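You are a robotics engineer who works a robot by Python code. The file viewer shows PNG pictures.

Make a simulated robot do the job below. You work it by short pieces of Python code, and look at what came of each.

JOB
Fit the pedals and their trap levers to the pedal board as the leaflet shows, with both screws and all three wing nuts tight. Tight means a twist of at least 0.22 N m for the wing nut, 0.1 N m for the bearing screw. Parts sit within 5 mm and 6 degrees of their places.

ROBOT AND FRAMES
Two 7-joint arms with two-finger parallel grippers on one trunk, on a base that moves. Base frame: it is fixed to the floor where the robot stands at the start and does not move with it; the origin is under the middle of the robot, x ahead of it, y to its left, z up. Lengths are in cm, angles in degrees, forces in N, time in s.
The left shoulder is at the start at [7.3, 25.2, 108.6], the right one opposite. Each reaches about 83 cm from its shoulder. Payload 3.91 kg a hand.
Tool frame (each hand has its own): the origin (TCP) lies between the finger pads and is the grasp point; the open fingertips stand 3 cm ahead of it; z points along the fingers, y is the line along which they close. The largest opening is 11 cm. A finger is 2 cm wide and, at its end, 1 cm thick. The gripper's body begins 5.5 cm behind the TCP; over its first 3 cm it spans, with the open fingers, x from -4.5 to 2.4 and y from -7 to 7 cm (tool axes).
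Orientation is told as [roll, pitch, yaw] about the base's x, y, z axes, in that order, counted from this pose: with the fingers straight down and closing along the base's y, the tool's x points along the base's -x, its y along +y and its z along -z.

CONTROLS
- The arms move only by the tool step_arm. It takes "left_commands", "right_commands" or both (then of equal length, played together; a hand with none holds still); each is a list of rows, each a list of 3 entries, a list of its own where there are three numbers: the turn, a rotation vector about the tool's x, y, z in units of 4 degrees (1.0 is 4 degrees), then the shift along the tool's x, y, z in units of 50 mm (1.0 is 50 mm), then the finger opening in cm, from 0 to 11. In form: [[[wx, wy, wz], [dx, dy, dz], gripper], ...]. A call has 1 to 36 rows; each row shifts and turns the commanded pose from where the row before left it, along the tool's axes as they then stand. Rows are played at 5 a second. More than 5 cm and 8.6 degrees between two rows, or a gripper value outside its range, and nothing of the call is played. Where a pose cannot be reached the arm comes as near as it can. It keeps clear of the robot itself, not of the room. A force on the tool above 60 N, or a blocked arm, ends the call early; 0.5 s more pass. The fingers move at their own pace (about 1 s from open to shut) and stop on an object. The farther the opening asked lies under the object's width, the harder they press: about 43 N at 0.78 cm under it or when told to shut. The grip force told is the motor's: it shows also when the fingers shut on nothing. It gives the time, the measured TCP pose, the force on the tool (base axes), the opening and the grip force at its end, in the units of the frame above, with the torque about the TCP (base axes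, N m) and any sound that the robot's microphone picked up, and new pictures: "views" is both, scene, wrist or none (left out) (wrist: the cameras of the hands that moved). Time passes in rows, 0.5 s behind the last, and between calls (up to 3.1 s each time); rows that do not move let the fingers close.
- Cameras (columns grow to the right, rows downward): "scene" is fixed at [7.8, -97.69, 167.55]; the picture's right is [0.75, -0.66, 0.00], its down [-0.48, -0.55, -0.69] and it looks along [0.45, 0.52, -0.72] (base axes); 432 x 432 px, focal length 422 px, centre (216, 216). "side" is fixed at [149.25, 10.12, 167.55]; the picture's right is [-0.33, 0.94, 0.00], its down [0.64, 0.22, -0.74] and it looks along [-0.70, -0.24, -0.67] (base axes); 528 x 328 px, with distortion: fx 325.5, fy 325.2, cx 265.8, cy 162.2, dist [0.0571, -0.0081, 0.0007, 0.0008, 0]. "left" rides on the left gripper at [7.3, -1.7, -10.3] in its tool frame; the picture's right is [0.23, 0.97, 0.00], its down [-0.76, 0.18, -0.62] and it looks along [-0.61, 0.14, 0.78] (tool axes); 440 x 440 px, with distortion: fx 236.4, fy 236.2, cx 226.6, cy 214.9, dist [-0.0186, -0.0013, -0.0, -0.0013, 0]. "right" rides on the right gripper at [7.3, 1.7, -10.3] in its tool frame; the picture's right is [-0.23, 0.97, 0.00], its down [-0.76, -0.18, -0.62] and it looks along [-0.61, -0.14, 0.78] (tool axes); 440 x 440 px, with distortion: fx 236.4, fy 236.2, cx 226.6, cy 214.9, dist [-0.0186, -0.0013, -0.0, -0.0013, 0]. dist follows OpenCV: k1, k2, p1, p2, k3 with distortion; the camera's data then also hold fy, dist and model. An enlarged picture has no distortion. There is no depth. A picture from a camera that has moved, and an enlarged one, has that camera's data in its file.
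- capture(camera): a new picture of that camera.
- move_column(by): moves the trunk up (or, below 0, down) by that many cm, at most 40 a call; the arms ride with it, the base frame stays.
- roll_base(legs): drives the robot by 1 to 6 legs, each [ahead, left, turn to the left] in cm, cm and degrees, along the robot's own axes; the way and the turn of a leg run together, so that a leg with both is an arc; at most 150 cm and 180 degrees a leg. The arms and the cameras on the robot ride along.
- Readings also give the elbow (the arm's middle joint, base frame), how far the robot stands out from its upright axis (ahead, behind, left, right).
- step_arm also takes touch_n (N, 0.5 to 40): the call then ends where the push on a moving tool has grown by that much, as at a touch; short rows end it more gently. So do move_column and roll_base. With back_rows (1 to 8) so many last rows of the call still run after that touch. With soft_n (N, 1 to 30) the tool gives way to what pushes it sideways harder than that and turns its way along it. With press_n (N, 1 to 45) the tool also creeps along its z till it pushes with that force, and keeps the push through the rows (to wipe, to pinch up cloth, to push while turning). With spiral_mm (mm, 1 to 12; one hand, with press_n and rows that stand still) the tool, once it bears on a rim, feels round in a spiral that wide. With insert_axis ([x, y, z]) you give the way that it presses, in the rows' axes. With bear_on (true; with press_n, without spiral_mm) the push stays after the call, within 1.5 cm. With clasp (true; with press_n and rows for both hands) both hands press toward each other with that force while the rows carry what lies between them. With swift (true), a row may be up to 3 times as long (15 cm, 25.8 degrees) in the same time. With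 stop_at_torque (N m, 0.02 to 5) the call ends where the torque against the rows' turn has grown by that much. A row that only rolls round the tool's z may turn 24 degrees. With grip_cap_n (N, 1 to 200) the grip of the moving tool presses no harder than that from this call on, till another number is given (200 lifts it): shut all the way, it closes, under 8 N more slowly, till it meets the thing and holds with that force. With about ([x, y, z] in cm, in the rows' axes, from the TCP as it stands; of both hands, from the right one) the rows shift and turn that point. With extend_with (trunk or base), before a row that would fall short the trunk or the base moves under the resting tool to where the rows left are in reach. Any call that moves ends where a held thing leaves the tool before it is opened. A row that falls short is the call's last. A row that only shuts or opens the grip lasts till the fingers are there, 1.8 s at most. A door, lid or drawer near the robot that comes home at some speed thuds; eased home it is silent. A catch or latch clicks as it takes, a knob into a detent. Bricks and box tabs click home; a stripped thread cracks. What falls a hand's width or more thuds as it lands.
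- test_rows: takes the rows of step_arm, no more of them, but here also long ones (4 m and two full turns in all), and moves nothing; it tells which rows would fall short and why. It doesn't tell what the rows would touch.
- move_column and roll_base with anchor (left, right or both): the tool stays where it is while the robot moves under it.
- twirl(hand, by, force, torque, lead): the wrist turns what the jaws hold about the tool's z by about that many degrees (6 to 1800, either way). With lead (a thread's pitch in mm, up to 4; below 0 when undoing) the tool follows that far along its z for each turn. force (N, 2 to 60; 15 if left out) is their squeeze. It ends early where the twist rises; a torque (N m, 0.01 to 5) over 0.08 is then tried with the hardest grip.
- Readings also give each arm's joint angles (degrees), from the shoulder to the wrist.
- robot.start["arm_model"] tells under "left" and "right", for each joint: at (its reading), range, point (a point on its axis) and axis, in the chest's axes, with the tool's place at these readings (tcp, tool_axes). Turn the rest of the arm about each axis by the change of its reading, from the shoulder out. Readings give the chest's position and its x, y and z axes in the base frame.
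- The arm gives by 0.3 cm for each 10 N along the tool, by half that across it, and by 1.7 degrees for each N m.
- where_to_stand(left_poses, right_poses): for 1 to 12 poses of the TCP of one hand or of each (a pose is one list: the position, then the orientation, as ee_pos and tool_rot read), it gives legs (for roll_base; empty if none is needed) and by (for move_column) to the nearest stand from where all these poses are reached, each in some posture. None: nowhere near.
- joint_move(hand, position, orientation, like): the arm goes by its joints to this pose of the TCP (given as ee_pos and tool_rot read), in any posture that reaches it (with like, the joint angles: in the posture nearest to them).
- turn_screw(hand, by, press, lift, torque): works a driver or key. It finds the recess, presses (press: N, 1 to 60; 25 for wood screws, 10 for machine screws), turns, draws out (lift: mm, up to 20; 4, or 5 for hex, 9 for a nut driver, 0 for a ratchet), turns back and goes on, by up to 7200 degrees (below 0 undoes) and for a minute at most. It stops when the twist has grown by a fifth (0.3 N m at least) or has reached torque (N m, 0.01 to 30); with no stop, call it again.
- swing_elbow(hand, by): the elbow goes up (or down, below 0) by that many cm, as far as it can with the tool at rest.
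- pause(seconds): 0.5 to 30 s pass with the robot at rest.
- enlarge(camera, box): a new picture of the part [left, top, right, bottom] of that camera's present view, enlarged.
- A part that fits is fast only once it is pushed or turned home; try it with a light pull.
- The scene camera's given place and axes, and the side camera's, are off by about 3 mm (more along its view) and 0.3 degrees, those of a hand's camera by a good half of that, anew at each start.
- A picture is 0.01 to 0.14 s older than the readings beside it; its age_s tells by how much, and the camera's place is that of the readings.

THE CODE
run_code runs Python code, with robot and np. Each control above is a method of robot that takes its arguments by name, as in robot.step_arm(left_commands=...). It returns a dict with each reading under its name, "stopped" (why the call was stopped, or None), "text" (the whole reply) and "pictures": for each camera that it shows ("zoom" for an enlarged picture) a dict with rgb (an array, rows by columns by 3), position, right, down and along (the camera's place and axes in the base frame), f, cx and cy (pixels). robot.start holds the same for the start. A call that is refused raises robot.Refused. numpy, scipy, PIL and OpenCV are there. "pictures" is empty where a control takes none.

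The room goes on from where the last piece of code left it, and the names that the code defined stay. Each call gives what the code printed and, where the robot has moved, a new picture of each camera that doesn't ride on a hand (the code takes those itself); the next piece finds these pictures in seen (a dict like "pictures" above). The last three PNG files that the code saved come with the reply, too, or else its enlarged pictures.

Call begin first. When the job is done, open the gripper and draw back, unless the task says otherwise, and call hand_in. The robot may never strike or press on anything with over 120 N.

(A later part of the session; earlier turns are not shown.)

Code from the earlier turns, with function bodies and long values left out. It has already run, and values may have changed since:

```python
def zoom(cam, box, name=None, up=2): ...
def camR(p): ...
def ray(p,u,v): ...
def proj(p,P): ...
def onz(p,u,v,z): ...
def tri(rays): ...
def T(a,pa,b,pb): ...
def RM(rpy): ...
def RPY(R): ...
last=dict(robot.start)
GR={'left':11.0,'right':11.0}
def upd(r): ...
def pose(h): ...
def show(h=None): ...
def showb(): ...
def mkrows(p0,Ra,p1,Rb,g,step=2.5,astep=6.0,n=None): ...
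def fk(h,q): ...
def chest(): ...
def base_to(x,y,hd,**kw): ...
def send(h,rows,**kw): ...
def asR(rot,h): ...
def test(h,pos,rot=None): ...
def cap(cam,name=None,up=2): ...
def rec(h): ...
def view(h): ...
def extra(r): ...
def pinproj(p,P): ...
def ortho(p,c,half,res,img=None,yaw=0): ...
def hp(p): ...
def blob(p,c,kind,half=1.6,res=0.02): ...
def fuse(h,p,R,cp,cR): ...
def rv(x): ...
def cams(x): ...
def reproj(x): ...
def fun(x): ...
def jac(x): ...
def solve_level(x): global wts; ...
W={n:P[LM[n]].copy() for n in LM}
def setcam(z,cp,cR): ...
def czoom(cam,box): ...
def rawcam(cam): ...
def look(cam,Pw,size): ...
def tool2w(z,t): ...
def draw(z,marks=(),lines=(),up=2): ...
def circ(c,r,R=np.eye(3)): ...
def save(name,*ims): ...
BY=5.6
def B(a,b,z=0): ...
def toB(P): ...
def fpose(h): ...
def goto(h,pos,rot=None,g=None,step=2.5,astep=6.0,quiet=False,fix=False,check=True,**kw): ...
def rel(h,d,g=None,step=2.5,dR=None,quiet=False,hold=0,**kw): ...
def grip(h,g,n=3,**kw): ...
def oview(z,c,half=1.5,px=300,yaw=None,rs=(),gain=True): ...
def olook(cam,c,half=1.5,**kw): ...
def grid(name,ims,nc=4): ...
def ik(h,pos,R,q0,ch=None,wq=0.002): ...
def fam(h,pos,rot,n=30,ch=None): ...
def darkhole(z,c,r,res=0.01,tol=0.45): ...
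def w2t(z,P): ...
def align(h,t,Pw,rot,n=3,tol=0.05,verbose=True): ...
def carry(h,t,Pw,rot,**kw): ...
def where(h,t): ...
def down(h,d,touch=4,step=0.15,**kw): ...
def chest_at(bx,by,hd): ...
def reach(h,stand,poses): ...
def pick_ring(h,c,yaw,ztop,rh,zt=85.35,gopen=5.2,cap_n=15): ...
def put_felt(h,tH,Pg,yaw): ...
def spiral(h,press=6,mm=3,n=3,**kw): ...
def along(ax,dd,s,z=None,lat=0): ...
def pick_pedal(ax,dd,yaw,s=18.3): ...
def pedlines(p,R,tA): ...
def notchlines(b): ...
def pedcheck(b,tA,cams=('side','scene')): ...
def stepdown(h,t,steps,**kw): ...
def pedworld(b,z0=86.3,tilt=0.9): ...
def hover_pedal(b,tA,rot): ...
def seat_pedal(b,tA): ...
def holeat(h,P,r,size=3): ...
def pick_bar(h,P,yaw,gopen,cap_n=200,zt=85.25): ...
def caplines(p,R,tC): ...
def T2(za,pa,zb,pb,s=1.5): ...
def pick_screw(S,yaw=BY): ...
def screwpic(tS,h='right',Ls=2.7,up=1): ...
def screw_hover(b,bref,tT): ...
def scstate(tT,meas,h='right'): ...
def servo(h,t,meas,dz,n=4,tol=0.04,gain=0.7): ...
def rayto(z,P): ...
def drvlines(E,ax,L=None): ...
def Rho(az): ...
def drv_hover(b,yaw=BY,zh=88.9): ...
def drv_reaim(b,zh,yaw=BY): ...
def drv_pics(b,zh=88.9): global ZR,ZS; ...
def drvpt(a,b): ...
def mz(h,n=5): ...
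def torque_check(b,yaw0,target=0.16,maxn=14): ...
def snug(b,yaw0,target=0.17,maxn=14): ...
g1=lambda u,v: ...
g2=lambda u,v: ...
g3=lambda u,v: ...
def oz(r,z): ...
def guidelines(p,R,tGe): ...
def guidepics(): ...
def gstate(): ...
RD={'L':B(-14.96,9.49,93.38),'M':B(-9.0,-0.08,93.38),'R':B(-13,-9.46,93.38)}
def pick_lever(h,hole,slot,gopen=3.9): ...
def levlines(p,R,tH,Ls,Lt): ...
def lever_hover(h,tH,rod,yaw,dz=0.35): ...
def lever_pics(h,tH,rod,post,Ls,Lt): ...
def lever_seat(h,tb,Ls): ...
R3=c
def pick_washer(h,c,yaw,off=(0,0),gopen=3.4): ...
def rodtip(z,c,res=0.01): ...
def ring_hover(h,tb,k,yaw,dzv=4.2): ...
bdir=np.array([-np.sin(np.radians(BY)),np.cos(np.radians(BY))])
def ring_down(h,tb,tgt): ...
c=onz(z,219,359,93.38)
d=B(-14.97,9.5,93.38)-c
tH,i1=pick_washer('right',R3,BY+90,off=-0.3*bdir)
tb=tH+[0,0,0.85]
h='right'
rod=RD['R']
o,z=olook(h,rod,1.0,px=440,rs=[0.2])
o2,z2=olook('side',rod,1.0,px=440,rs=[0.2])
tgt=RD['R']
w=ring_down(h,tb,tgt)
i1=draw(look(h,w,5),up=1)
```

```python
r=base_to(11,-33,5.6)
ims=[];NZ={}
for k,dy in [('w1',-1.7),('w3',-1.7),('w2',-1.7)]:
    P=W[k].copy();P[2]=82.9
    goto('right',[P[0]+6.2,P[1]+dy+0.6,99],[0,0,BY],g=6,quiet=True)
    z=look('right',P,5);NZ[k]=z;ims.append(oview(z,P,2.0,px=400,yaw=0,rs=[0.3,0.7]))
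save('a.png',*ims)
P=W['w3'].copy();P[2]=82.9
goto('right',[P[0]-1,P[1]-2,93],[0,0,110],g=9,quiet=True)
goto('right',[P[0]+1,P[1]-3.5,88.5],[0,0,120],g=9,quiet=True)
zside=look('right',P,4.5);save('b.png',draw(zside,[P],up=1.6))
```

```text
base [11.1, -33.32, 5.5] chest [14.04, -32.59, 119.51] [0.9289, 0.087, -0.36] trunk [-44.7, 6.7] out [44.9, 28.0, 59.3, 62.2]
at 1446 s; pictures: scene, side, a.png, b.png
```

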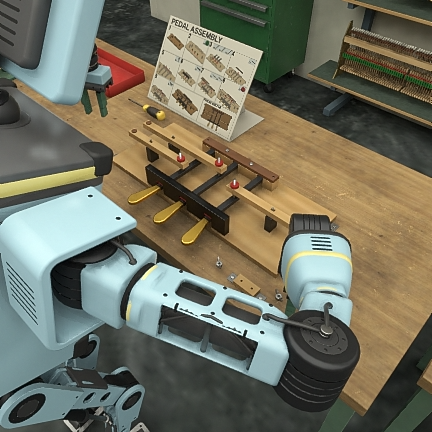

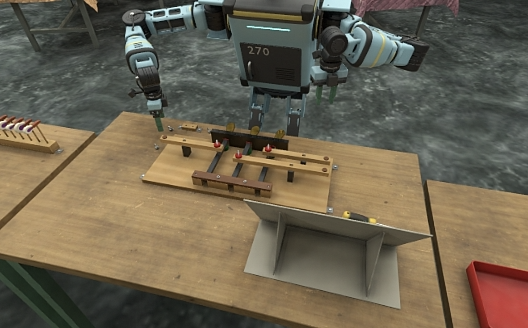

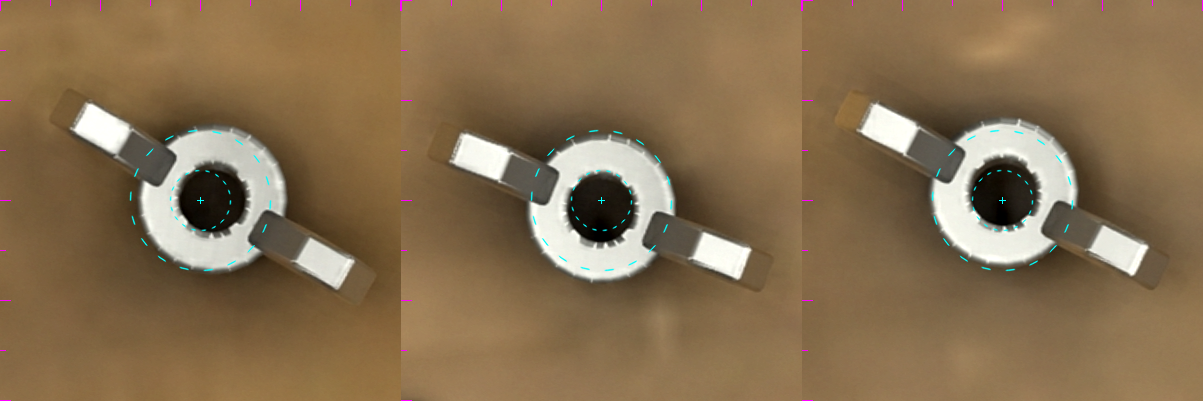

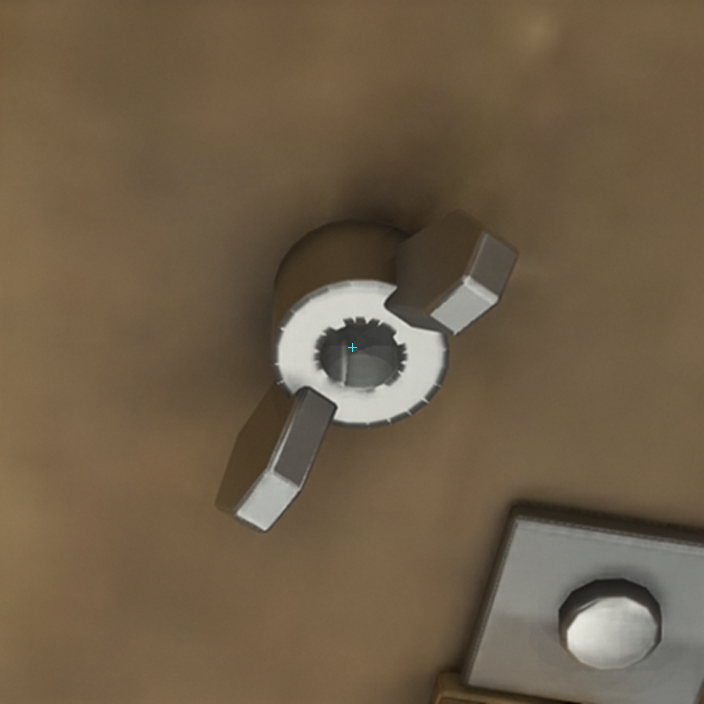

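```python
NUT={'w1':(np.array([50.91,-49.39,82.98]),58.0),'w3':(np.array([54.95,-65.82,82.98]),68.3),'w2':(np.array([67.65,-64.64,82.98]),62.9)}
def nutlines(z,t,ang=0):
    R=z['tR'];c=tool2w(z,t)
    return [circ(c,0.34,R),circ(c,0.73,R),circ(tool2w(z,t+[0,0,1.0]),0.73,R)]
def pick_nut(k,yaw=None):
    h='right';c,d=NUT[k];yaw=d if yaw is None else yaw
    P=np.array([c[0],c[1],85.2])
    goto(h,P+[0,0,14],[0,0,yaw],g=2.9,quiet=True)
    goto(h,P+[0,0,3.2],[0,0,yaw],step=1.5,quiet=True,touch_n=5)
    align(h,[0,0,0],P+[0,0,3.0],[0,0,yaw],n=2)
    r=down(h,2.5,touch=3.5,step=0.4)
    if r['stopped']: raise RuntimeError('touched')
    align(h,[0,0,0],P+[0,0,0.5],[0,0,yaw],n=2)
    r=down(h,max(0.05,fpose(h)[0][2]-85.2),touch=3.5,step=0.15)
    grip(h,0,n=6,grip_cap_n=25)
    z=look(h,c,4);t=w2t(z,c);print('in hand',t);t[1]=0
    i0=draw(z,[],nutlines(z,t),1.4)
    rel(h,[0,0,3],step=0.6,quiet=True);rel(h,[0,0,14],quiet=True)
    p,R=pose(h);z=look(h,p+R@t,4)
    return t,i0,draw(z,[],nutlines(z,t),1.4),z
goto('right',[56,-68,99],[0,0,90],quiet=True)
tN,i0,i1,zN=pick_nut('w3')
save('a.png',i0,i1)
```

```text
aligned err [ 0.   -0.03  0.06] [ 0.1   0.06 -0.19] iters 2
down 2.38 of 2.5 pos [55.16, -65.8, 85.69] F [0.0, 0.8, -0.8] M [0.0, 0.05, 0.01] w 2.93 None
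aligned err [ 0.1  -0.05 -0.01] [0.11 0.02 0.33] iters 2
down 0.44 of 0.5146832832207622 pos [54.85, -65.91, 85.26] F [0.3, -0.6, 3.1] M [0.05, 0.09, 0.03] w 2.93 None
R pos [54.85, -65.88, 85.22] rot [0.0, 0.1, 68.4] F [0.4, 0.6, 0.4] M [-0.01, 0.02, 0.03] w 1.43 gf 24.2 elb [34.44, -86.54, 114.45] q [93.9, 70.3, -95.9, 113.3, 75.3, -72.2, -17.3]
in hand [-0.09 -0.05  2.24]
at 1465 s; pictures: scene, side, a.png
```

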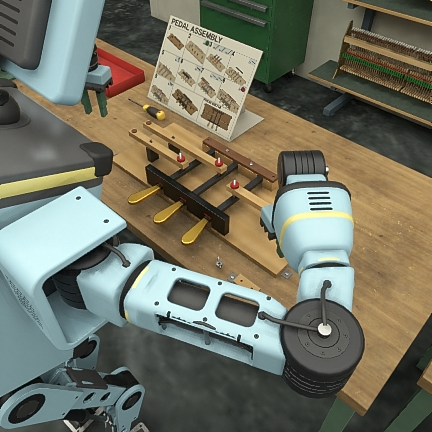

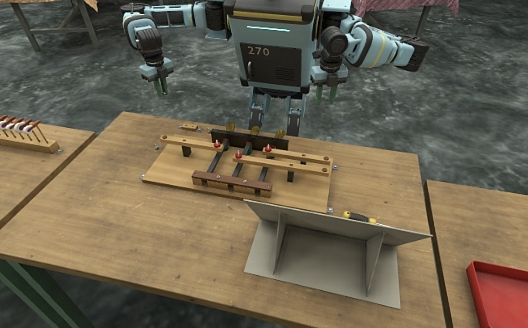

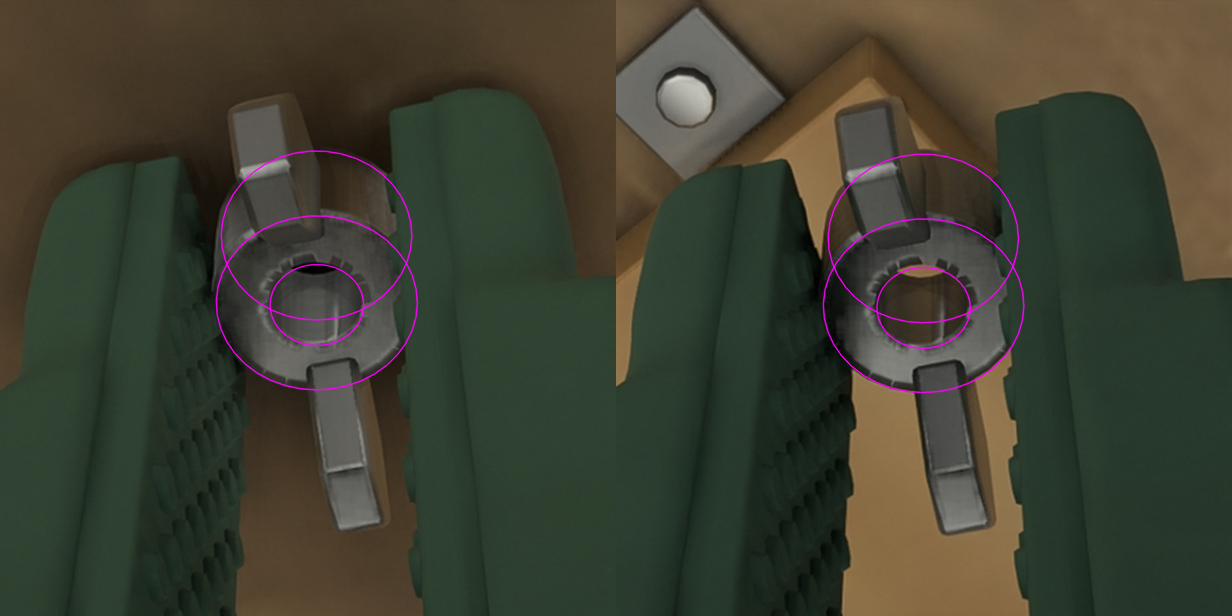

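```python
tN=np.array([-0.07,-0.02,2.24]);tb=tN+[0,0,1.0];h='right'
goto(h,[62,-56,105],[0,0,140],quiet=True)
r=base_to(18,-22,5.6)
Y0=185.6
def nut_hover(k,tb,yaw=Y0):
    rod=RD[k]
    carry(h,tb,rod+[0,0,9],[0,0,yaw],quiet=True)
    r=carry(h,tb,rod+[0,0,4.0],[0,0,yaw],step=1.5,quiet=True)
    print([l for l in r['text'].split('\n') if 'allow' in l]);show(h)
    o,z=olook(h,rod,1.0,px=400,rs=[0.2]);o2,z2=olook('side',rod,1.0,px=400,rs=[0.2]);return o,o2
save('a.png',*nut_hover('M',tb))
```

```text
base [17.68, -21.65, 5.4] chest [20.75, -21.52, 119.79] [0.9307, 0.0874, -0.3553] trunk [-44.9, 6.6] out [54.7, 28.0, 59.2, 56.8]
["right joints allow a turn about the tool's z of: [290.0, -50.0]"]
R pos [70.33, -27.45, 100.73] rot [0.2, 0.3, -174.5] F [0.6, -0.3, -0.2] M [0.03, -0.01, 0.01] w 1.43 gf 24.4 elb [57.18, -55.36, 118.01] q [109.0, 26.2, -86.2, 91.6, 88.0, -93.0, -114.9]
at 1473 s; pictures: scene, side, a.png
```

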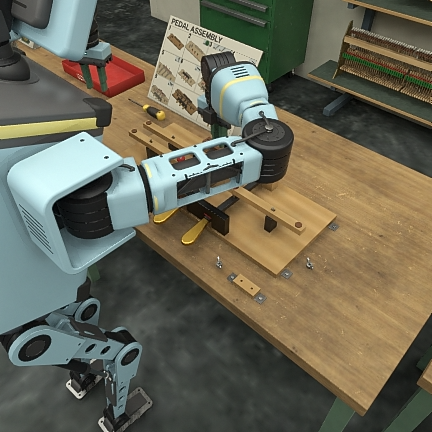

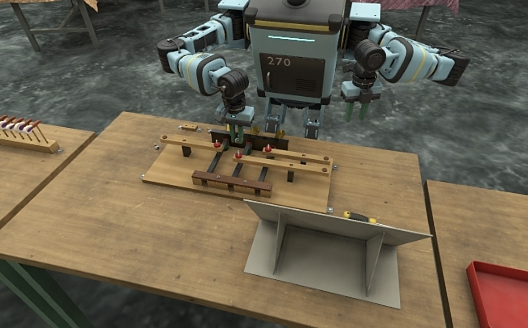

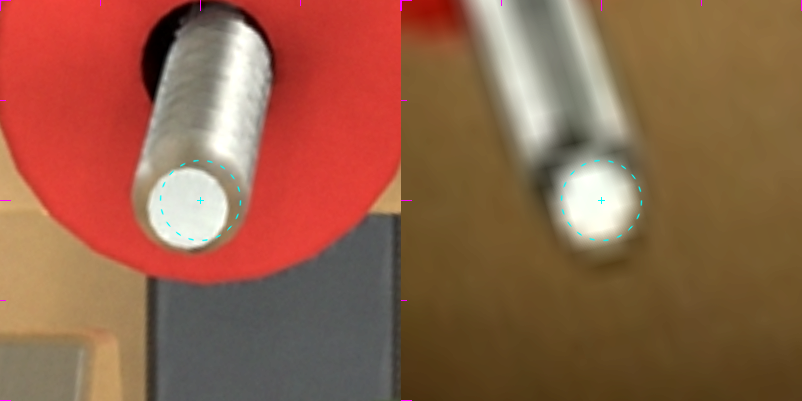

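```python
RD['M']=B(-9.01,-0.07,93.38);tgt=RD['M']
carry(h,tb,tgt+[0,0,0.35],[0,0,Y0],step=1,quiet=True)
align(h,tb,tgt+[0,0,0.3],[0,0,Y0],n=3)
r=down(h,1.0,touch=2.5,step=0.08);w=where(h,tb);print(toB(w))
p,R=pose(h);z=look(h,p+R@tN,4)
save('a.png',draw(z,[],nutlines(z,tN)+[circ(tgt,0.2)],1.3),draw(look('side',tgt,8),[],[circ(tgt,0.2)],3)[200:772,500:1072])
```

```text
aligned err [ 0.02 -0.03  0.12] [ 0.15  0.15 -0.02] iters 3
down 0.93 of 1.0 pos [70.3, -27.63, 95.88] F [0.0, 1.3, 0.8] M [0.03, 0.04, -0.03] w 1.43 None
[-9.   -0.17 92.64]
at 1479 s; pictures: scene, side, a.png
```

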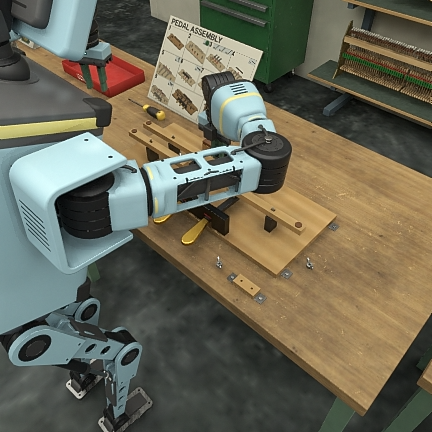

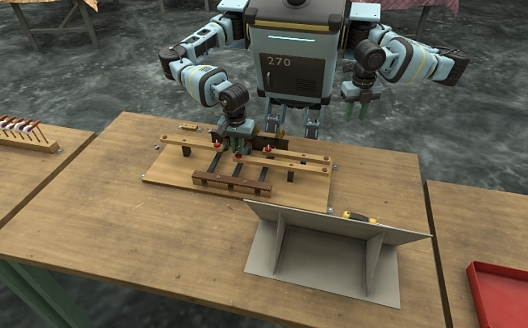

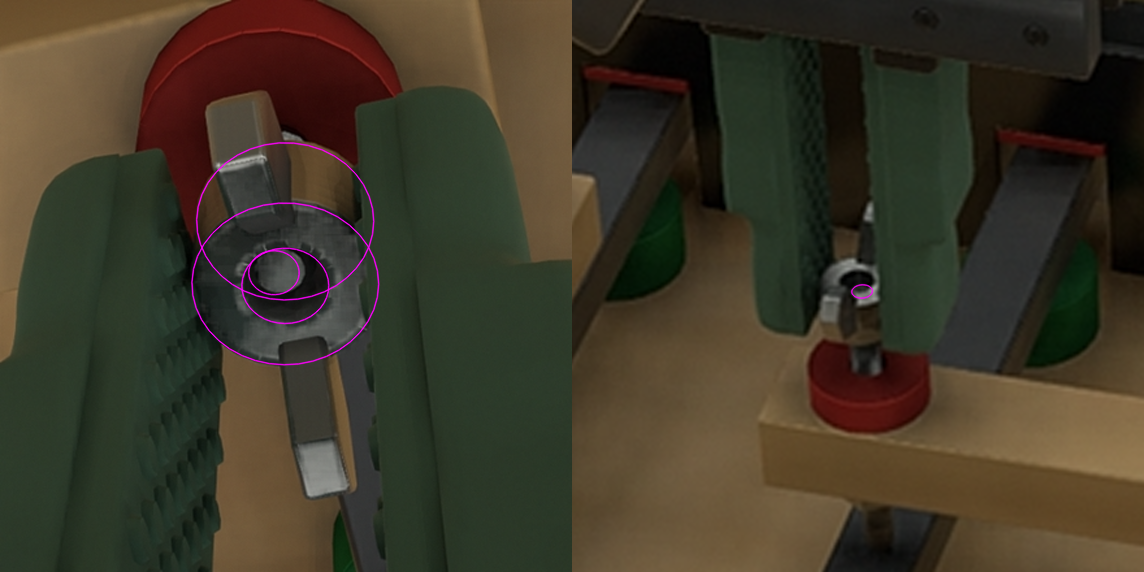

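```python
rel(h,[0,0.05,0],quiet=True)
r=down(h,1.0,touch=3,step=0.08);w=where(h,tb);print(toB(w))
def nutpics(tgt):
    p,R=pose(h);z=look(h,p+R@tN,4)
    return draw(z,[],nutlines(z,tN),1),draw(look('side',tgt-[0,0,1],8),[],[circ(tgt,0.2)],3)[270:710,570:1010]
save('a.png',*nutpics(tgt))
```

```text
>> stopped in row 12 (right hand): the force on the tool changed by as much as was asked; the commanded pose now lies on the row's line, as far along as the tool got
down 0.56 of 1.0 pos [70.27, -27.47, 95.06] F [0.8, 1.1, -0.6] M [-0.03, 0.01, -0.03] w 1.43 stopped in row 12 (right hand): the force on the tool changed by as much as was asked; the commanded pose now lies on the row's line, as far along as the tool got
[-9.04  0.01 91.88]
at 1482 s; pictures: scene, side, a.png
```

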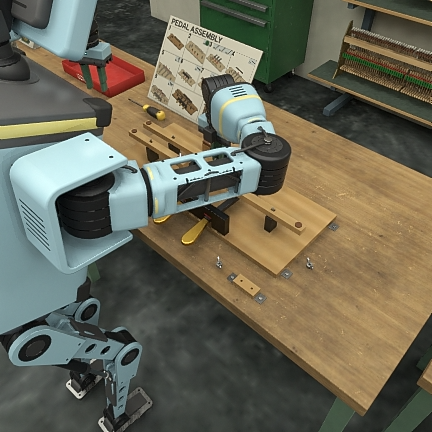

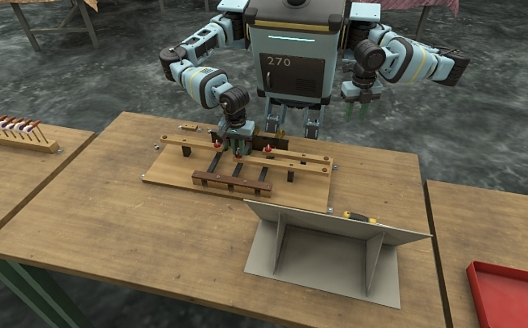

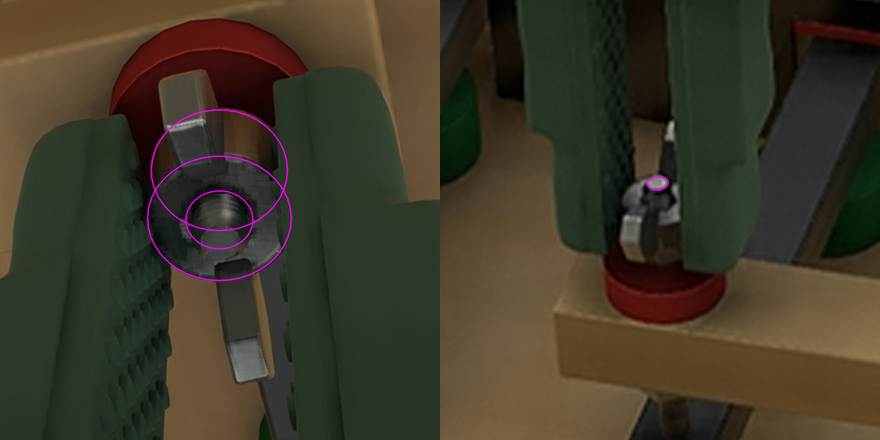

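```python
def turn(h,deg,per=8.0,t=None,lead=0.0,**kw):
    n=int(np.ceil(abs(deg)/per));rows=[[[0,0,deg/n/4],[0,0,lead*deg/360/n/5],float(GR[h])]]*n
    if t is not None: kw['about']=[float(t[0]),float(t[1]),0.0]
    r=send(h,rows,**kw);extra(r);return r
def nstate(tag=''):
    print(tag,'nut',toB(where(h,tb)),'rot',last['right_tool_rot'],'F',last['right_force'],'M',last['right_moment'],'w',last['right_grip_width'])
r=turn(h,180,t=tN,press_n=3,stop_at_torque=0.15);nstate()
save('a.png',*nutpics(tgt))
```

```text
nut [-8.98 -0.07 91.87] rot [0.2, -0.3, 5.3] F [2.9, 0.0, 3.3] M [-0.04, -0.03, 0.04] w 1.43
at 1487 s; pictures: scene, side, a.png
```

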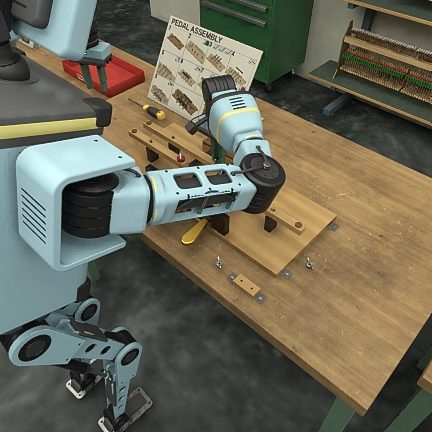

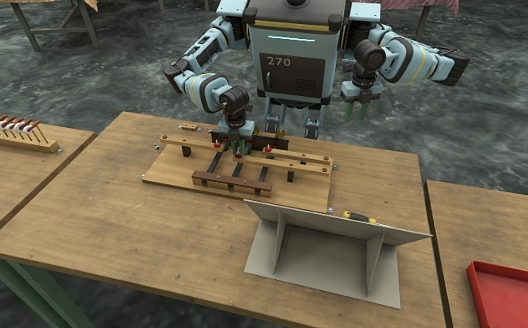

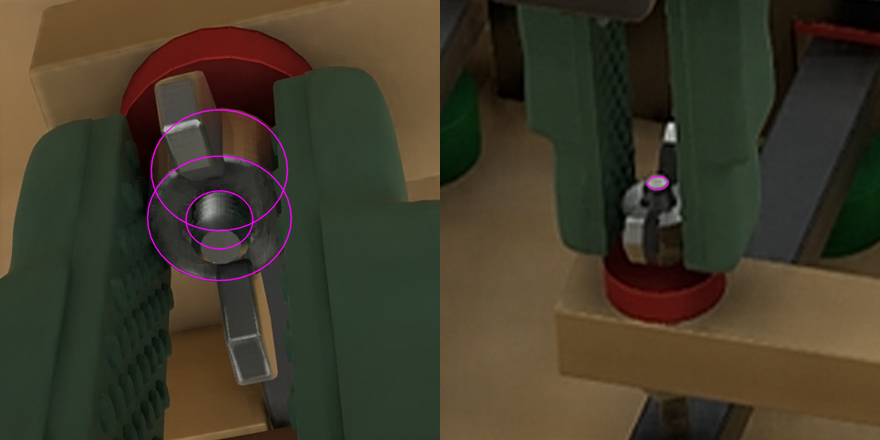

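```python
def wing_yaw_err(z,t):
    pass
def regrip(k,zb,yaw,cap_n=25):
    """open, swing back counter-clockwise to yaw, centre on the rod, shut on the hub"""
    send(h,[[[0,0,0],[0,0,0],4.8]]*2)
    cur=last['right_tool_rot'][2];d=(yaw-cur)%360
    turn(h,-d,per=15)
    P=np.array([RD[k][0],RD[k][1],zb+3.27])
    align(h,[0,0,0],P,[0,0,yaw],n=2,verbose=False)
    send(h,[[[0,0,0],[0,0,0],0.0]]*5,grip_cap_n=cap_n)
    wd=last['right_grip_width']
    if not 1.3<wd<1.55: raise RuntimeError('odd width %s'%wd)
    p,R=fpose(h);t=R.T@(np.array([RD[k][0],RD[k][1],zb+1])-p);t[1]=0;t[0]*=0.7
    return t
zb=91.85;RD['M']=B(-9.0,-0.06,93.38)
ims=[]
for i in range(3):
    tN=regrip('M',zb,Y0+1);tb=tN+[0,0,1]
    r=turn(h,180,t=tN,lead=0.1,press_n=2,stop_at_torque=0.15);zb-=0.05;nstate(i)
    ims.append(nutpics(tgt)[0])
    if r['stopped']: break
save('a.png',*ims,nutpics(tgt)[1])
```

```text
0 nut [-9.   -0.07 91.73] rot [0.2, -0.1, 6.2] F [-3.5, 0.2, 2.6] M [-0.01, 0.12, 0.01] w 1.39
1 nut [-8.95 -0.18 91.71] rot [0.2, -0.3, 6.1] F [4.0, 0.2, 0.9] M [-0.02, -0.03, 0.03] w 1.43
2 nut [-9.17 -0.26 91.68] rot [0.2, 0.2, 6.5] F [-2.0, 1.6, 3.0] M [0.07, 0.05, 0.02] w 1.4
at 1525 s; pictures: scene, side, a.png
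```

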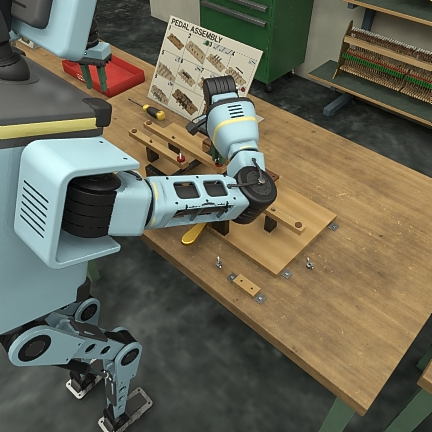

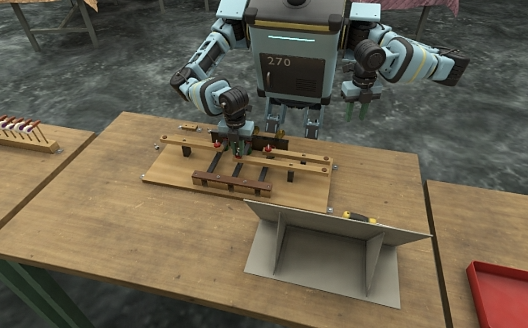

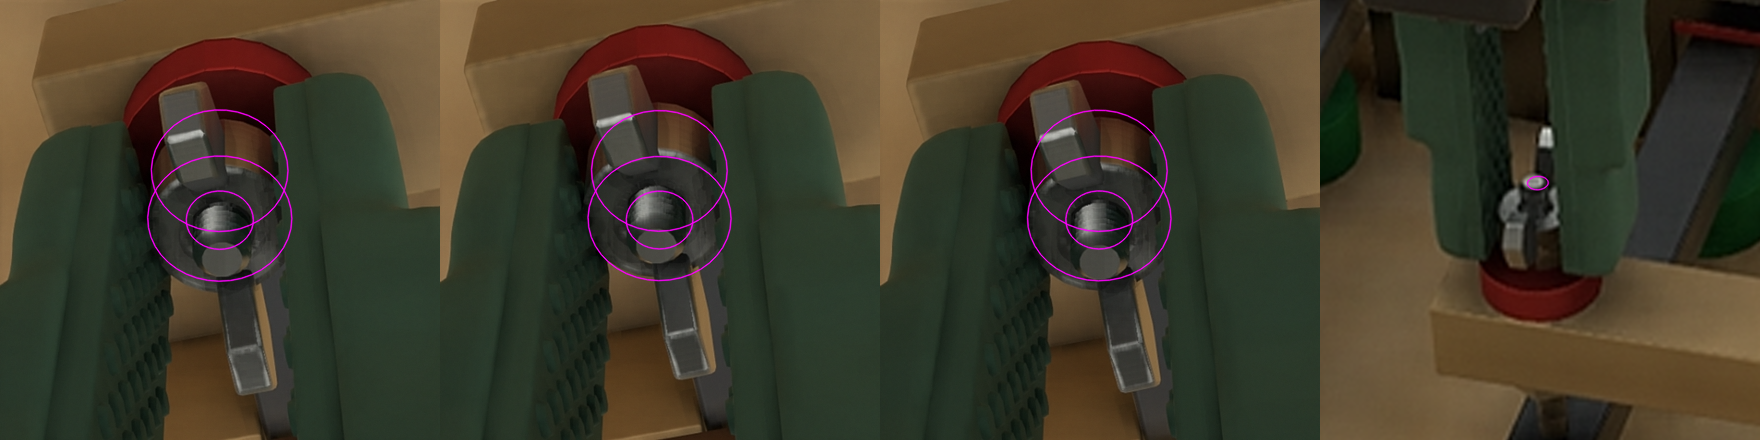

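```python
show(h)
ims=[]
for i in range(6):
    if last['right_elbow'][2]<110:
        pass
    tN=regrip('M',zb,Y0+1);tb=tN+[0,0,1]
    r=turn(h,180,per=5,t=tN,lead=0.1,press_n=2,stop_at_torque=0.15);zb-=0.05;nstate(i);print('   elbow',last['right_elbow'])
    if r['stopped'] or last['right_elbow'][2]<104: break
save('a.png',*nutpics(tgt))
```

```text
R pos [70.06, -27.68, 94.91] rot [0.2, 0.2, 6.5] F [-2.0, 1.6, 3.0] M [0.07, 0.05, 0.02] w 1.4 gf 23.2 elb [55.17, -53.57, 106.54] q [85.2, 21.9, -62.4, 90.8, 65.8, -106.2, 58.4]
0 nut [-9.02 -0.06 91.71] rot [0.4, -0.1, 6.3] F [0.6, 0.1, 3.8] M [0.01, 0.02, 0.02] w 1.39
   elbow [55.11, -53.6, 106.03]
1 nut [-9.01 -0.07 91.57] rot [-0.1, -0.5, 6.5] F [4.2, 0.5, -0.1] M [0.06, -0.08, 0.05] w 1.39
   elbow [55.1, -53.69, 106.31]
2 nut [-9.   -0.1  91.51] rot [-0.1, 0.0, 6.6] F [1.0, -1.6, 2.9] M [0.0, -0.01, 0.07] w 1.31
   elbow [55.06, -53.03, 106.07]
  >> stopped in row 36 (right hand): the torque grew by the amount asked; the commanded pose is now the measured one
3 nut [-9.13 -0.08 91.71] rot [0.0, 0.0, 7.4] F [0.4, 0.4, 0.6] M [0.01, -0.01, -0.08] w 1.31
   elbow [55.16, -53.09, 106.25]
at 1590 s; pictures: scene, side, a.png
```

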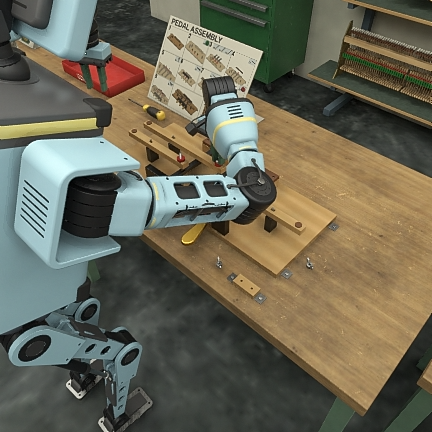

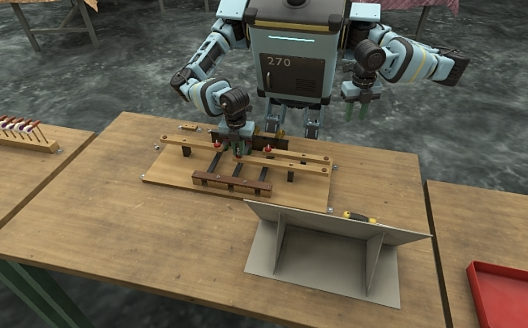

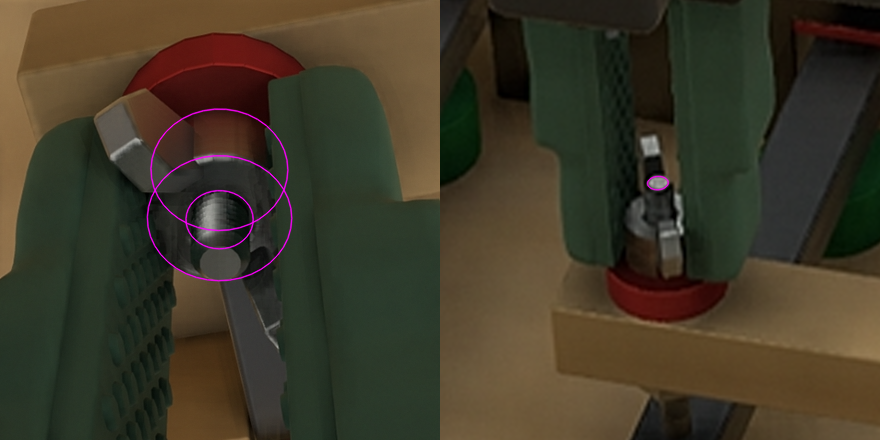

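```python
def tighten(target=0.32,maxn=20,step=4.0):
    send(h,[[[0,0,0],[0,0,0],0.0]]*3,grip_cap_n=200)
    for i in range(maxn):
        r=send(h,[[[0,0,step/8],[0,0,0],0.0]]*2+[[[0,0,0],[0,0,0],0.0]],about=[float(tN[0]),0.0,0.0]);extra(r)
        e=last['right_moment'][2];m=mz(h,3)
        print('yaw',last['right_tool_rot'][2],'end',e,'held M',m[:3],'F',m[3:],'w',last['right_grip_width'],last['right_grasp_force'])
        if m[2]>target or e>target+0.1: return True
    return False
i0=nutpics(tgt)[0]
ok=tighten(maxn=12)
save('a.png',i0,*nutpics(tgt))
```

```text
yaw 3.7 end 0.15 held M [0.02 0.   0.07] F [-1.9  1.4  0.1] w 1.28 42.8
yaw -0.1 end 0.1 held M [-0.02 -0.    0.05] F [ 0.37  0.2  -0.27] w 1.28 42.6
yaw -4.3 end 0.11 held M [-0.    0.    0.06] F [-0.13 -0.   -0.37] w 1.28 43.5
yaw -8.2 end 0.12 held M [-0.02 -0.03  0.05] F [ 1.93 -1.67 -0.17] w 1.28 42.7
yaw -12.4 end 0.13 held M [ 0.   -0.01  0.08] F [ 0.07  0.33 -0.2 ] w 1.28 43.6
yaw -16.0 end 0.12 held M [ 0.   -0.02  0.07] F [ 0.   -0.37  0.53] w 1.28 43.1
yaw -20.2 end 0.15 held M [ 0.01 -0.    0.07] F [0.53 0.03 0.13] w 1.28 43.4
yaw -24.2 end 0.16 held M [ 0.   -0.    0.09] F [0.23 0.23 0.1 ] w 1.28 43.0
yaw -28.3 end 0.14 held M [0.02 0.01 0.1 ] F [-1.83  1.77 -0.2 ] w 1.28 42.5
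yaw -32.3 end 0.24 held M [0.01 0.03 0.07] F [ 0.43 -0.1  -0.07] w 1.28 43.0
yaw -36.1 end 0.21 held M [ 0.01 -0.    0.05] F [-0.03  0.17  0.  ] w 1.28 42.6
yaw -40.3 end 0.2 held M [-0.03  0.    0.07] F [-0.1   0.07 -0.2 ] w 1.28 42.9
at 1618 s; pictures: scene, side, a.png
```

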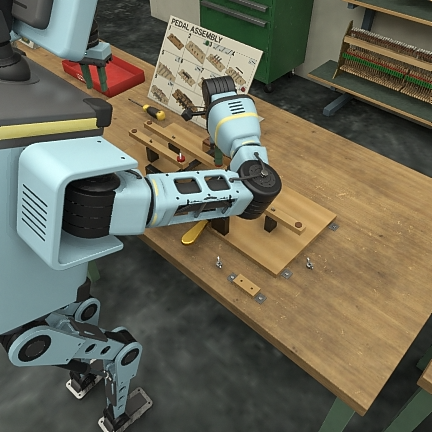

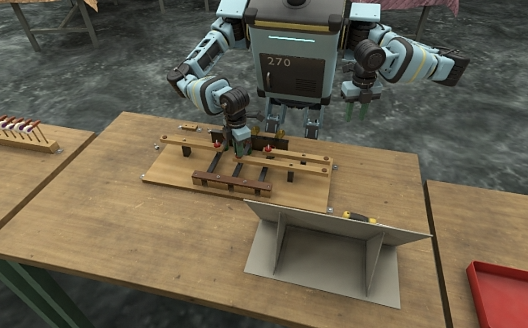

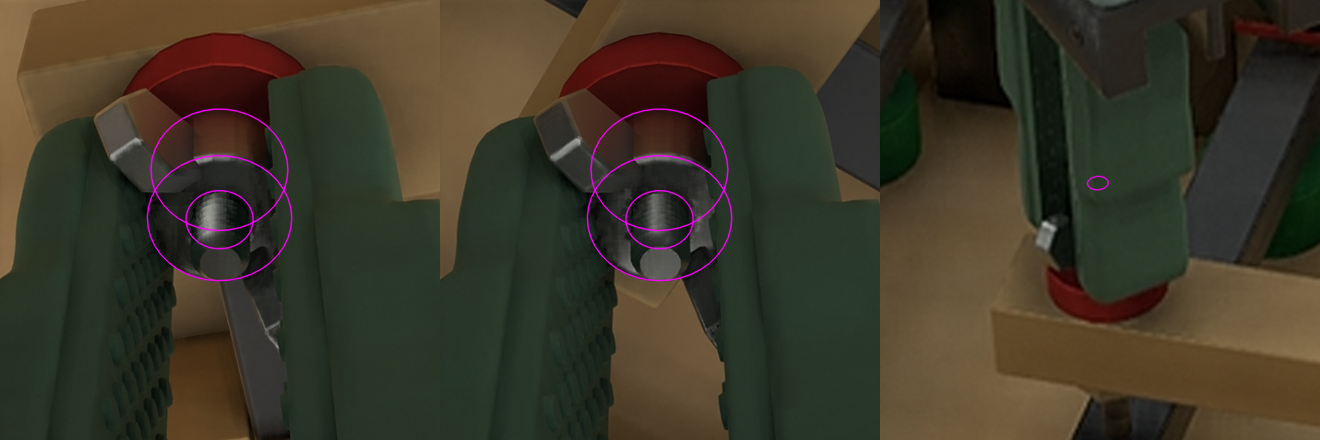

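```python
m=mz(h,3);print(m)
r=turn(h,56,per=2,t=tN,stop_at_torque=0.30-max(0,m[2]));nstate()
save('a.png',*nutpics(tgt))
```

```text
[ 0.01  0.    0.07  0.3   0.5  -0.4 ]
  >> stopped in row 17 (right hand): the torque grew by the amount asked; the commanded pose is now the measured one
 nut [-9.06 -0.03 91.67] rot [0.1, 0.0, -70.1] F [0.2, 0.2, 0.7] M [-0.02, -0.02, -0.1] w 1.28
at 1624 s; pictures: scene, side, a.png
```

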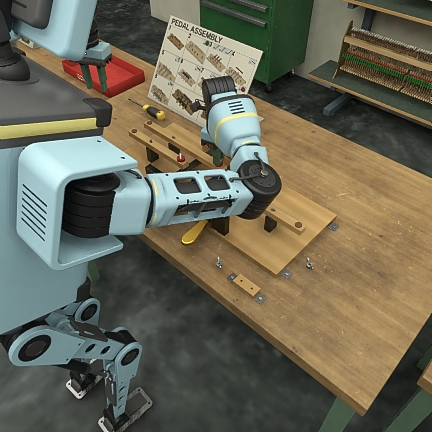

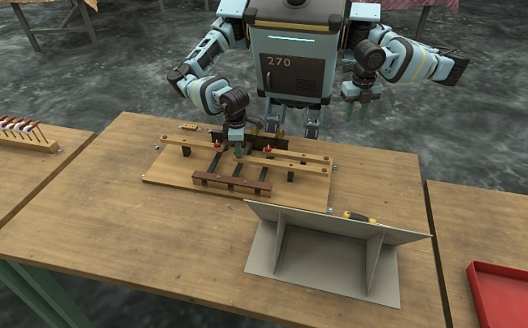

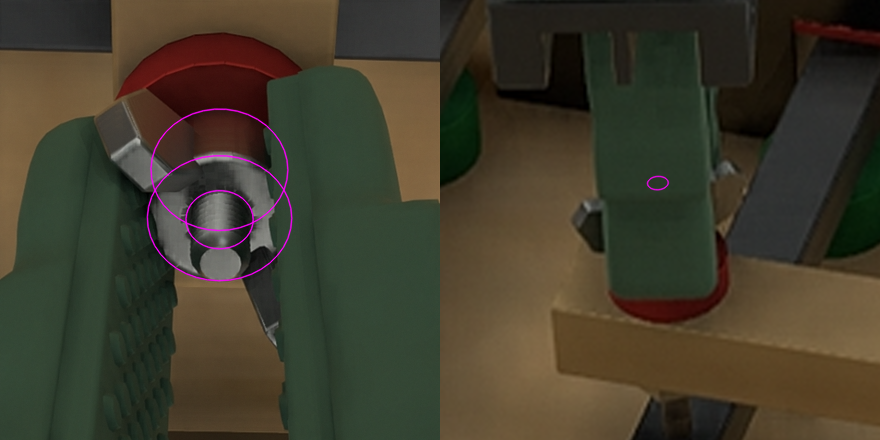

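```python
def probe(n=4,step=3.0):
    out=[]
    for i in range(n):
        r=send(h,[[[0,0,step/8],[0,0,0],0.0]]*2,about=[float(tN[0]),0.0,0.0]);extra(r)
        out.append(last['right_moment'][2]);print('yaw',last['right_tool_rot'][2],'M',last['right_moment'],'F',last['right_force'],'w',last['right_grip_width'])
    return out
probe(5)
save('a.png',*nutpics(tgt))
```

```text
yaw -72.4 M [0.0, -0.01, 0.28] F [-0.8, 0.8, -0.9] w 1.28
yaw -75.4 M [0.02, -0.03, 0.24] F [0.2, -0.3, -0.4] w 1.28
yaw -78.6 M [0.02, 0.02, 0.32] F [-0.2, -0.4, -0.1] w 1.28
yaw -81.6 M [0.0, 0.01, 0.27] F [0.2, 0.4, 0.6] w 1.28
yaw -84.4 M [0.0, 0.0, 0.28] F [0.3, -0.2, 0.7] w 1.28
at 1628 s; pictures: scene, side, a.png
```

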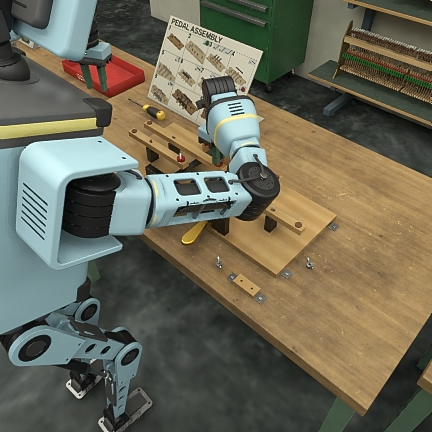

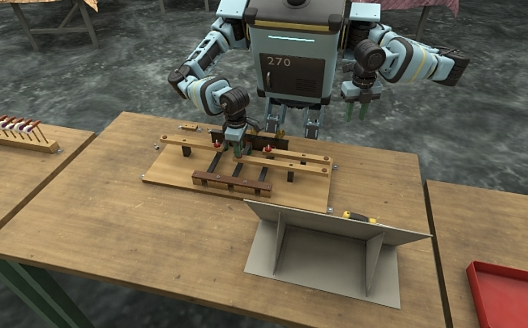

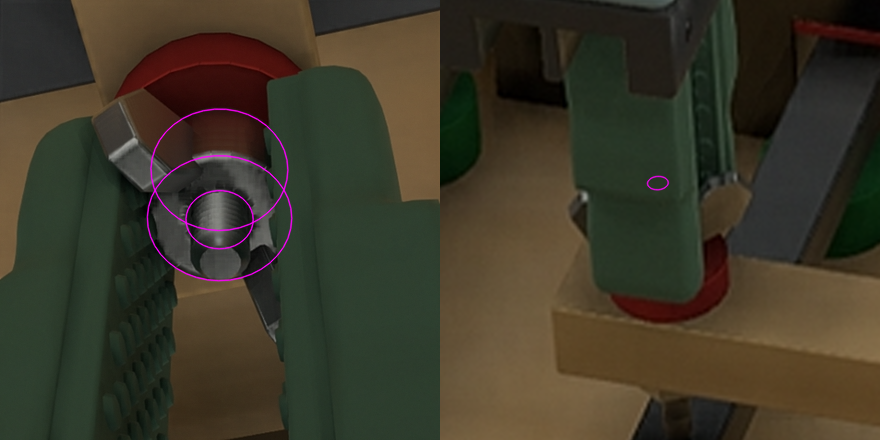

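```python
probe(4,3.5)
send(h,[[[0,0,0],[0,0,0],4.8]]*3)
rel(h,[0,0,7],step=1.2,quiet=True)
o,z=olook(h,B(-9,0,92.5),2.4,px=440)
save('a.png',o,draw(look('side',tgt-[0,0,2],8),[],[],3)[270:710,570:1010])
show(h)
```

```text
yaw -87.7 M [0.01, -0.02, 0.25] F [1.2, 0.1, 0.0] w 1.28
yaw -91.6 M [-0.03, 0.0, 0.28] F [-0.1, -0.7, -0.4] w 1.28
yaw -94.7 M [0.04, 0.01, 0.26] F [-0.6, -0.1, 0.4] w 1.28
yaw -98.5 M [0.05, 0.02, 0.36] F [0.1, -0.1, -0.5] w 1.28
R pos [70.06, -27.52, 101.81] rot [0.1, 0.2, -99.2] F [0.0, -0.1, -0.2] M [-0.01, -0.04, -0.01] w 4.79 gf 0.0 elb [57.02, -53.68, 111.8] q [96.0, 23.1, -66.0, 91.9, 76.1, -107.8, 168.2]
at 1633 s; pictures: scene, side, a.png
```

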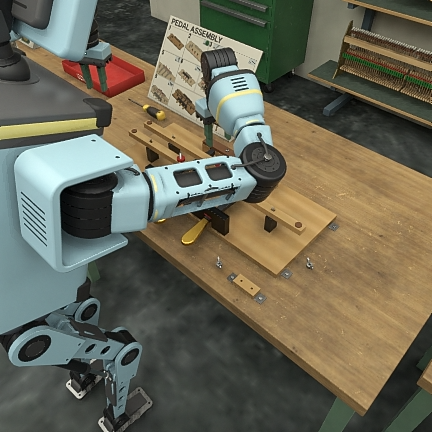

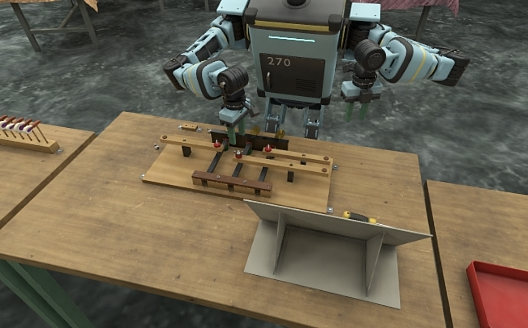

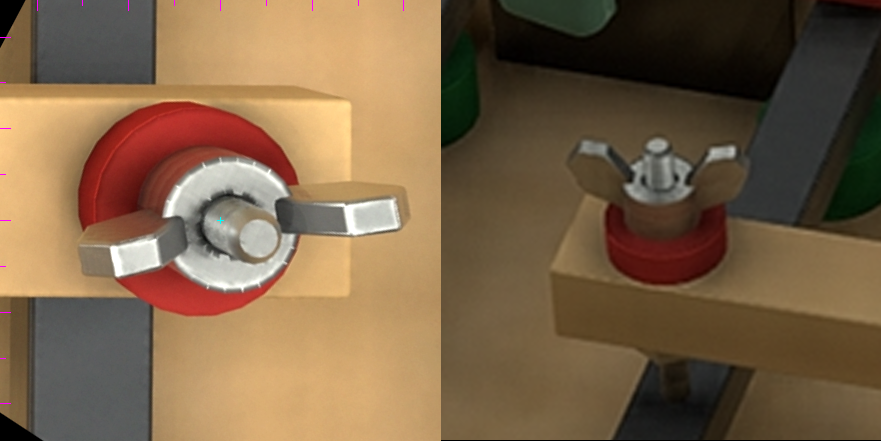

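```python
def grip_at(k,zb,yaw,cap_n=200):
    P=np.array([RD[k][0],RD[k][1],zb+3.3])
    goto(h,P+[0,0,3],[0,0,yaw],g=4.8,quiet=True,astep=8)
    align(h,[0,0,0],P+[0,0,2.5],[0,0,yaw],n=1,verbose=False)
    r=down(h,2.5,touch=4,step=0.5)
    align(h,[0,0,0],P,[0,0,yaw],n=2,verbose=False)
    send(h,[[[0,0,0],[0,0,0],0.0]]*6,grip_cap_n=cap_n);print('w',last['right_grip_width'],last['right_force'],last['right_moment'])
    p,R=fpose(h);t=R.T@(np.array([RD[k][0],RD[k][1],zb+1])-p);t[1]=0;t[0]*=0.7;return t
turn(h,-100,per=15)
tN=grip_at('M',91.5,92);tb=tN+[0,0,1]
i0=nutpics(tgt)[0]
v=probe(10,4)
save('a.png',i0,*nutpics(tgt))
```

```text
down 2.48 of 2.5 pos [70.26, -27.48, 94.8] F [0.1, 0.1, 0.9] M [-0.01, -0.01, 0.03] w 4.79 None
w 1.32 [-0.7, -0.5, 0.2] [0.01, 0.02, -0.03]
yaw 88.1 M [-0.04, 0.06, 0.02] F [-0.9, 1.3, -0.5] w 1.32
yaw 84.4 M [-0.05, 0.0, 0.12] F [-0.6, -0.8, 0.0] w 1.31
yaw 81.1 M [0.0, -0.05, 0.26] F [0.6, 0.6, 0.1] w 1.31
yaw 76.9 M [-0.03, 0.02, 0.33] F [1.6, -0.5, 0.7] w 1.31
yaw 72.8 M [0.01, -0.02, 0.32] F [-0.7, 0.9, 0.0] w 1.31
yaw 68.9 M [-0.02, -0.01, 0.34] F [-0.5, 1.4, -0.6] w 1.31
yaw 64.8 M [0.04, 0.03, 0.35] F [2.4, 1.5, 0.0] w 1.31
yaw 60.8 M [-0.03, 0.04, 0.37] F [0.4, 0.4, 0.2] w 1.31
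yaw 56.9 M [0.0, 0.01, 0.38] F [0.2, 0.6, 0.1] w 1.31
yaw 53.0 M [0.02, -0.04, 0.35] F [0.7, 0.5, -0.8] w 1.31
at 1648 s; pictures: scene, side, a.png
```

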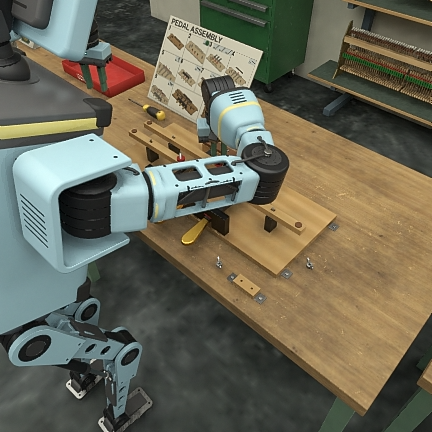

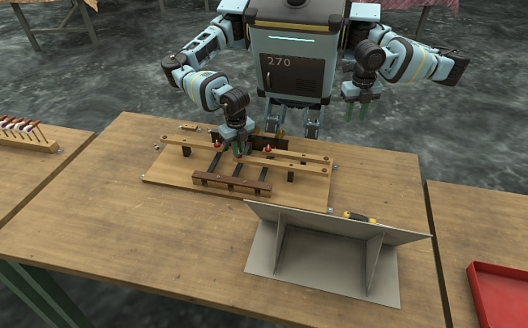

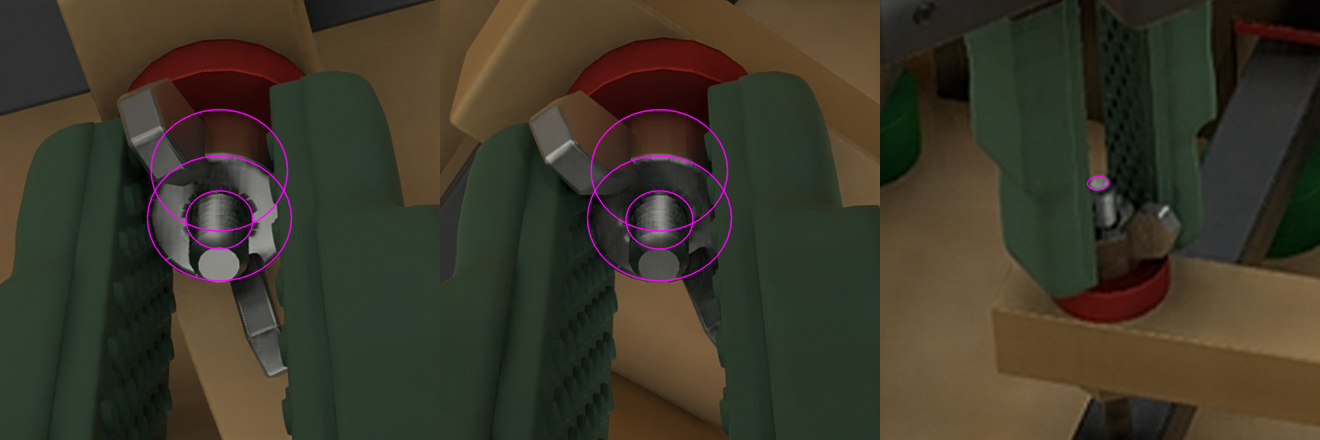

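```python
send(h,[[[0,0,0],[0,0,0],4.8]]*3)
rel(h,[0,0,11],step=1.5,quiet=True)
goto(h,[60,-48,106],[0,0,58],quiet=True)
r=base_to(10,-27,5.6)
tN,i0,i1,zN=pick_nut('w1')
save('a.png',i1)
```

```text
base [10.35, -26.84, 5.4] chest [13.25, -26.64, 119.77] [0.9302, 0.0874, -0.3566] trunk [-44.8, 6.6] out [45.3, 28.0, 59.2, 61.5]
aligned err [-0.09 -0.02 -0.03] [-0.09 -0.03 -0.03] iters 2
down 2.65 of 2.5 pos [50.84, -49.26, 85.52] F [0.7, -0.6, -0.4] M [-0.01, 0.03, 0.01] w 2.92 None
aligned err [-0.11  0.07 -0.06] [-0.13 -0.06 -0.09] iters 2
down 0.29 of 0.5632375069241107 pos [50.97, -49.39, 85.4] F [-0.1, 0.2, 0.5] M [0.01, -0.03, 0.03] w 2.92 None
R pos [50.99, -49.36, 85.38] rot [0.2, 0.3, 57.7] F [0.6, 0.5, -0.3] M [-0.01, 0.0, -0.02] w 1.38 gf 23.2 elb [37.69, -76.37, 109.97] q [81.9, 58.2, -83.6, 121.0, 67.7, -82.5, 11.2]
in hand [0.06 0.09 2.4 ]
at 1671 s; pictures: scene, side, a.png
```

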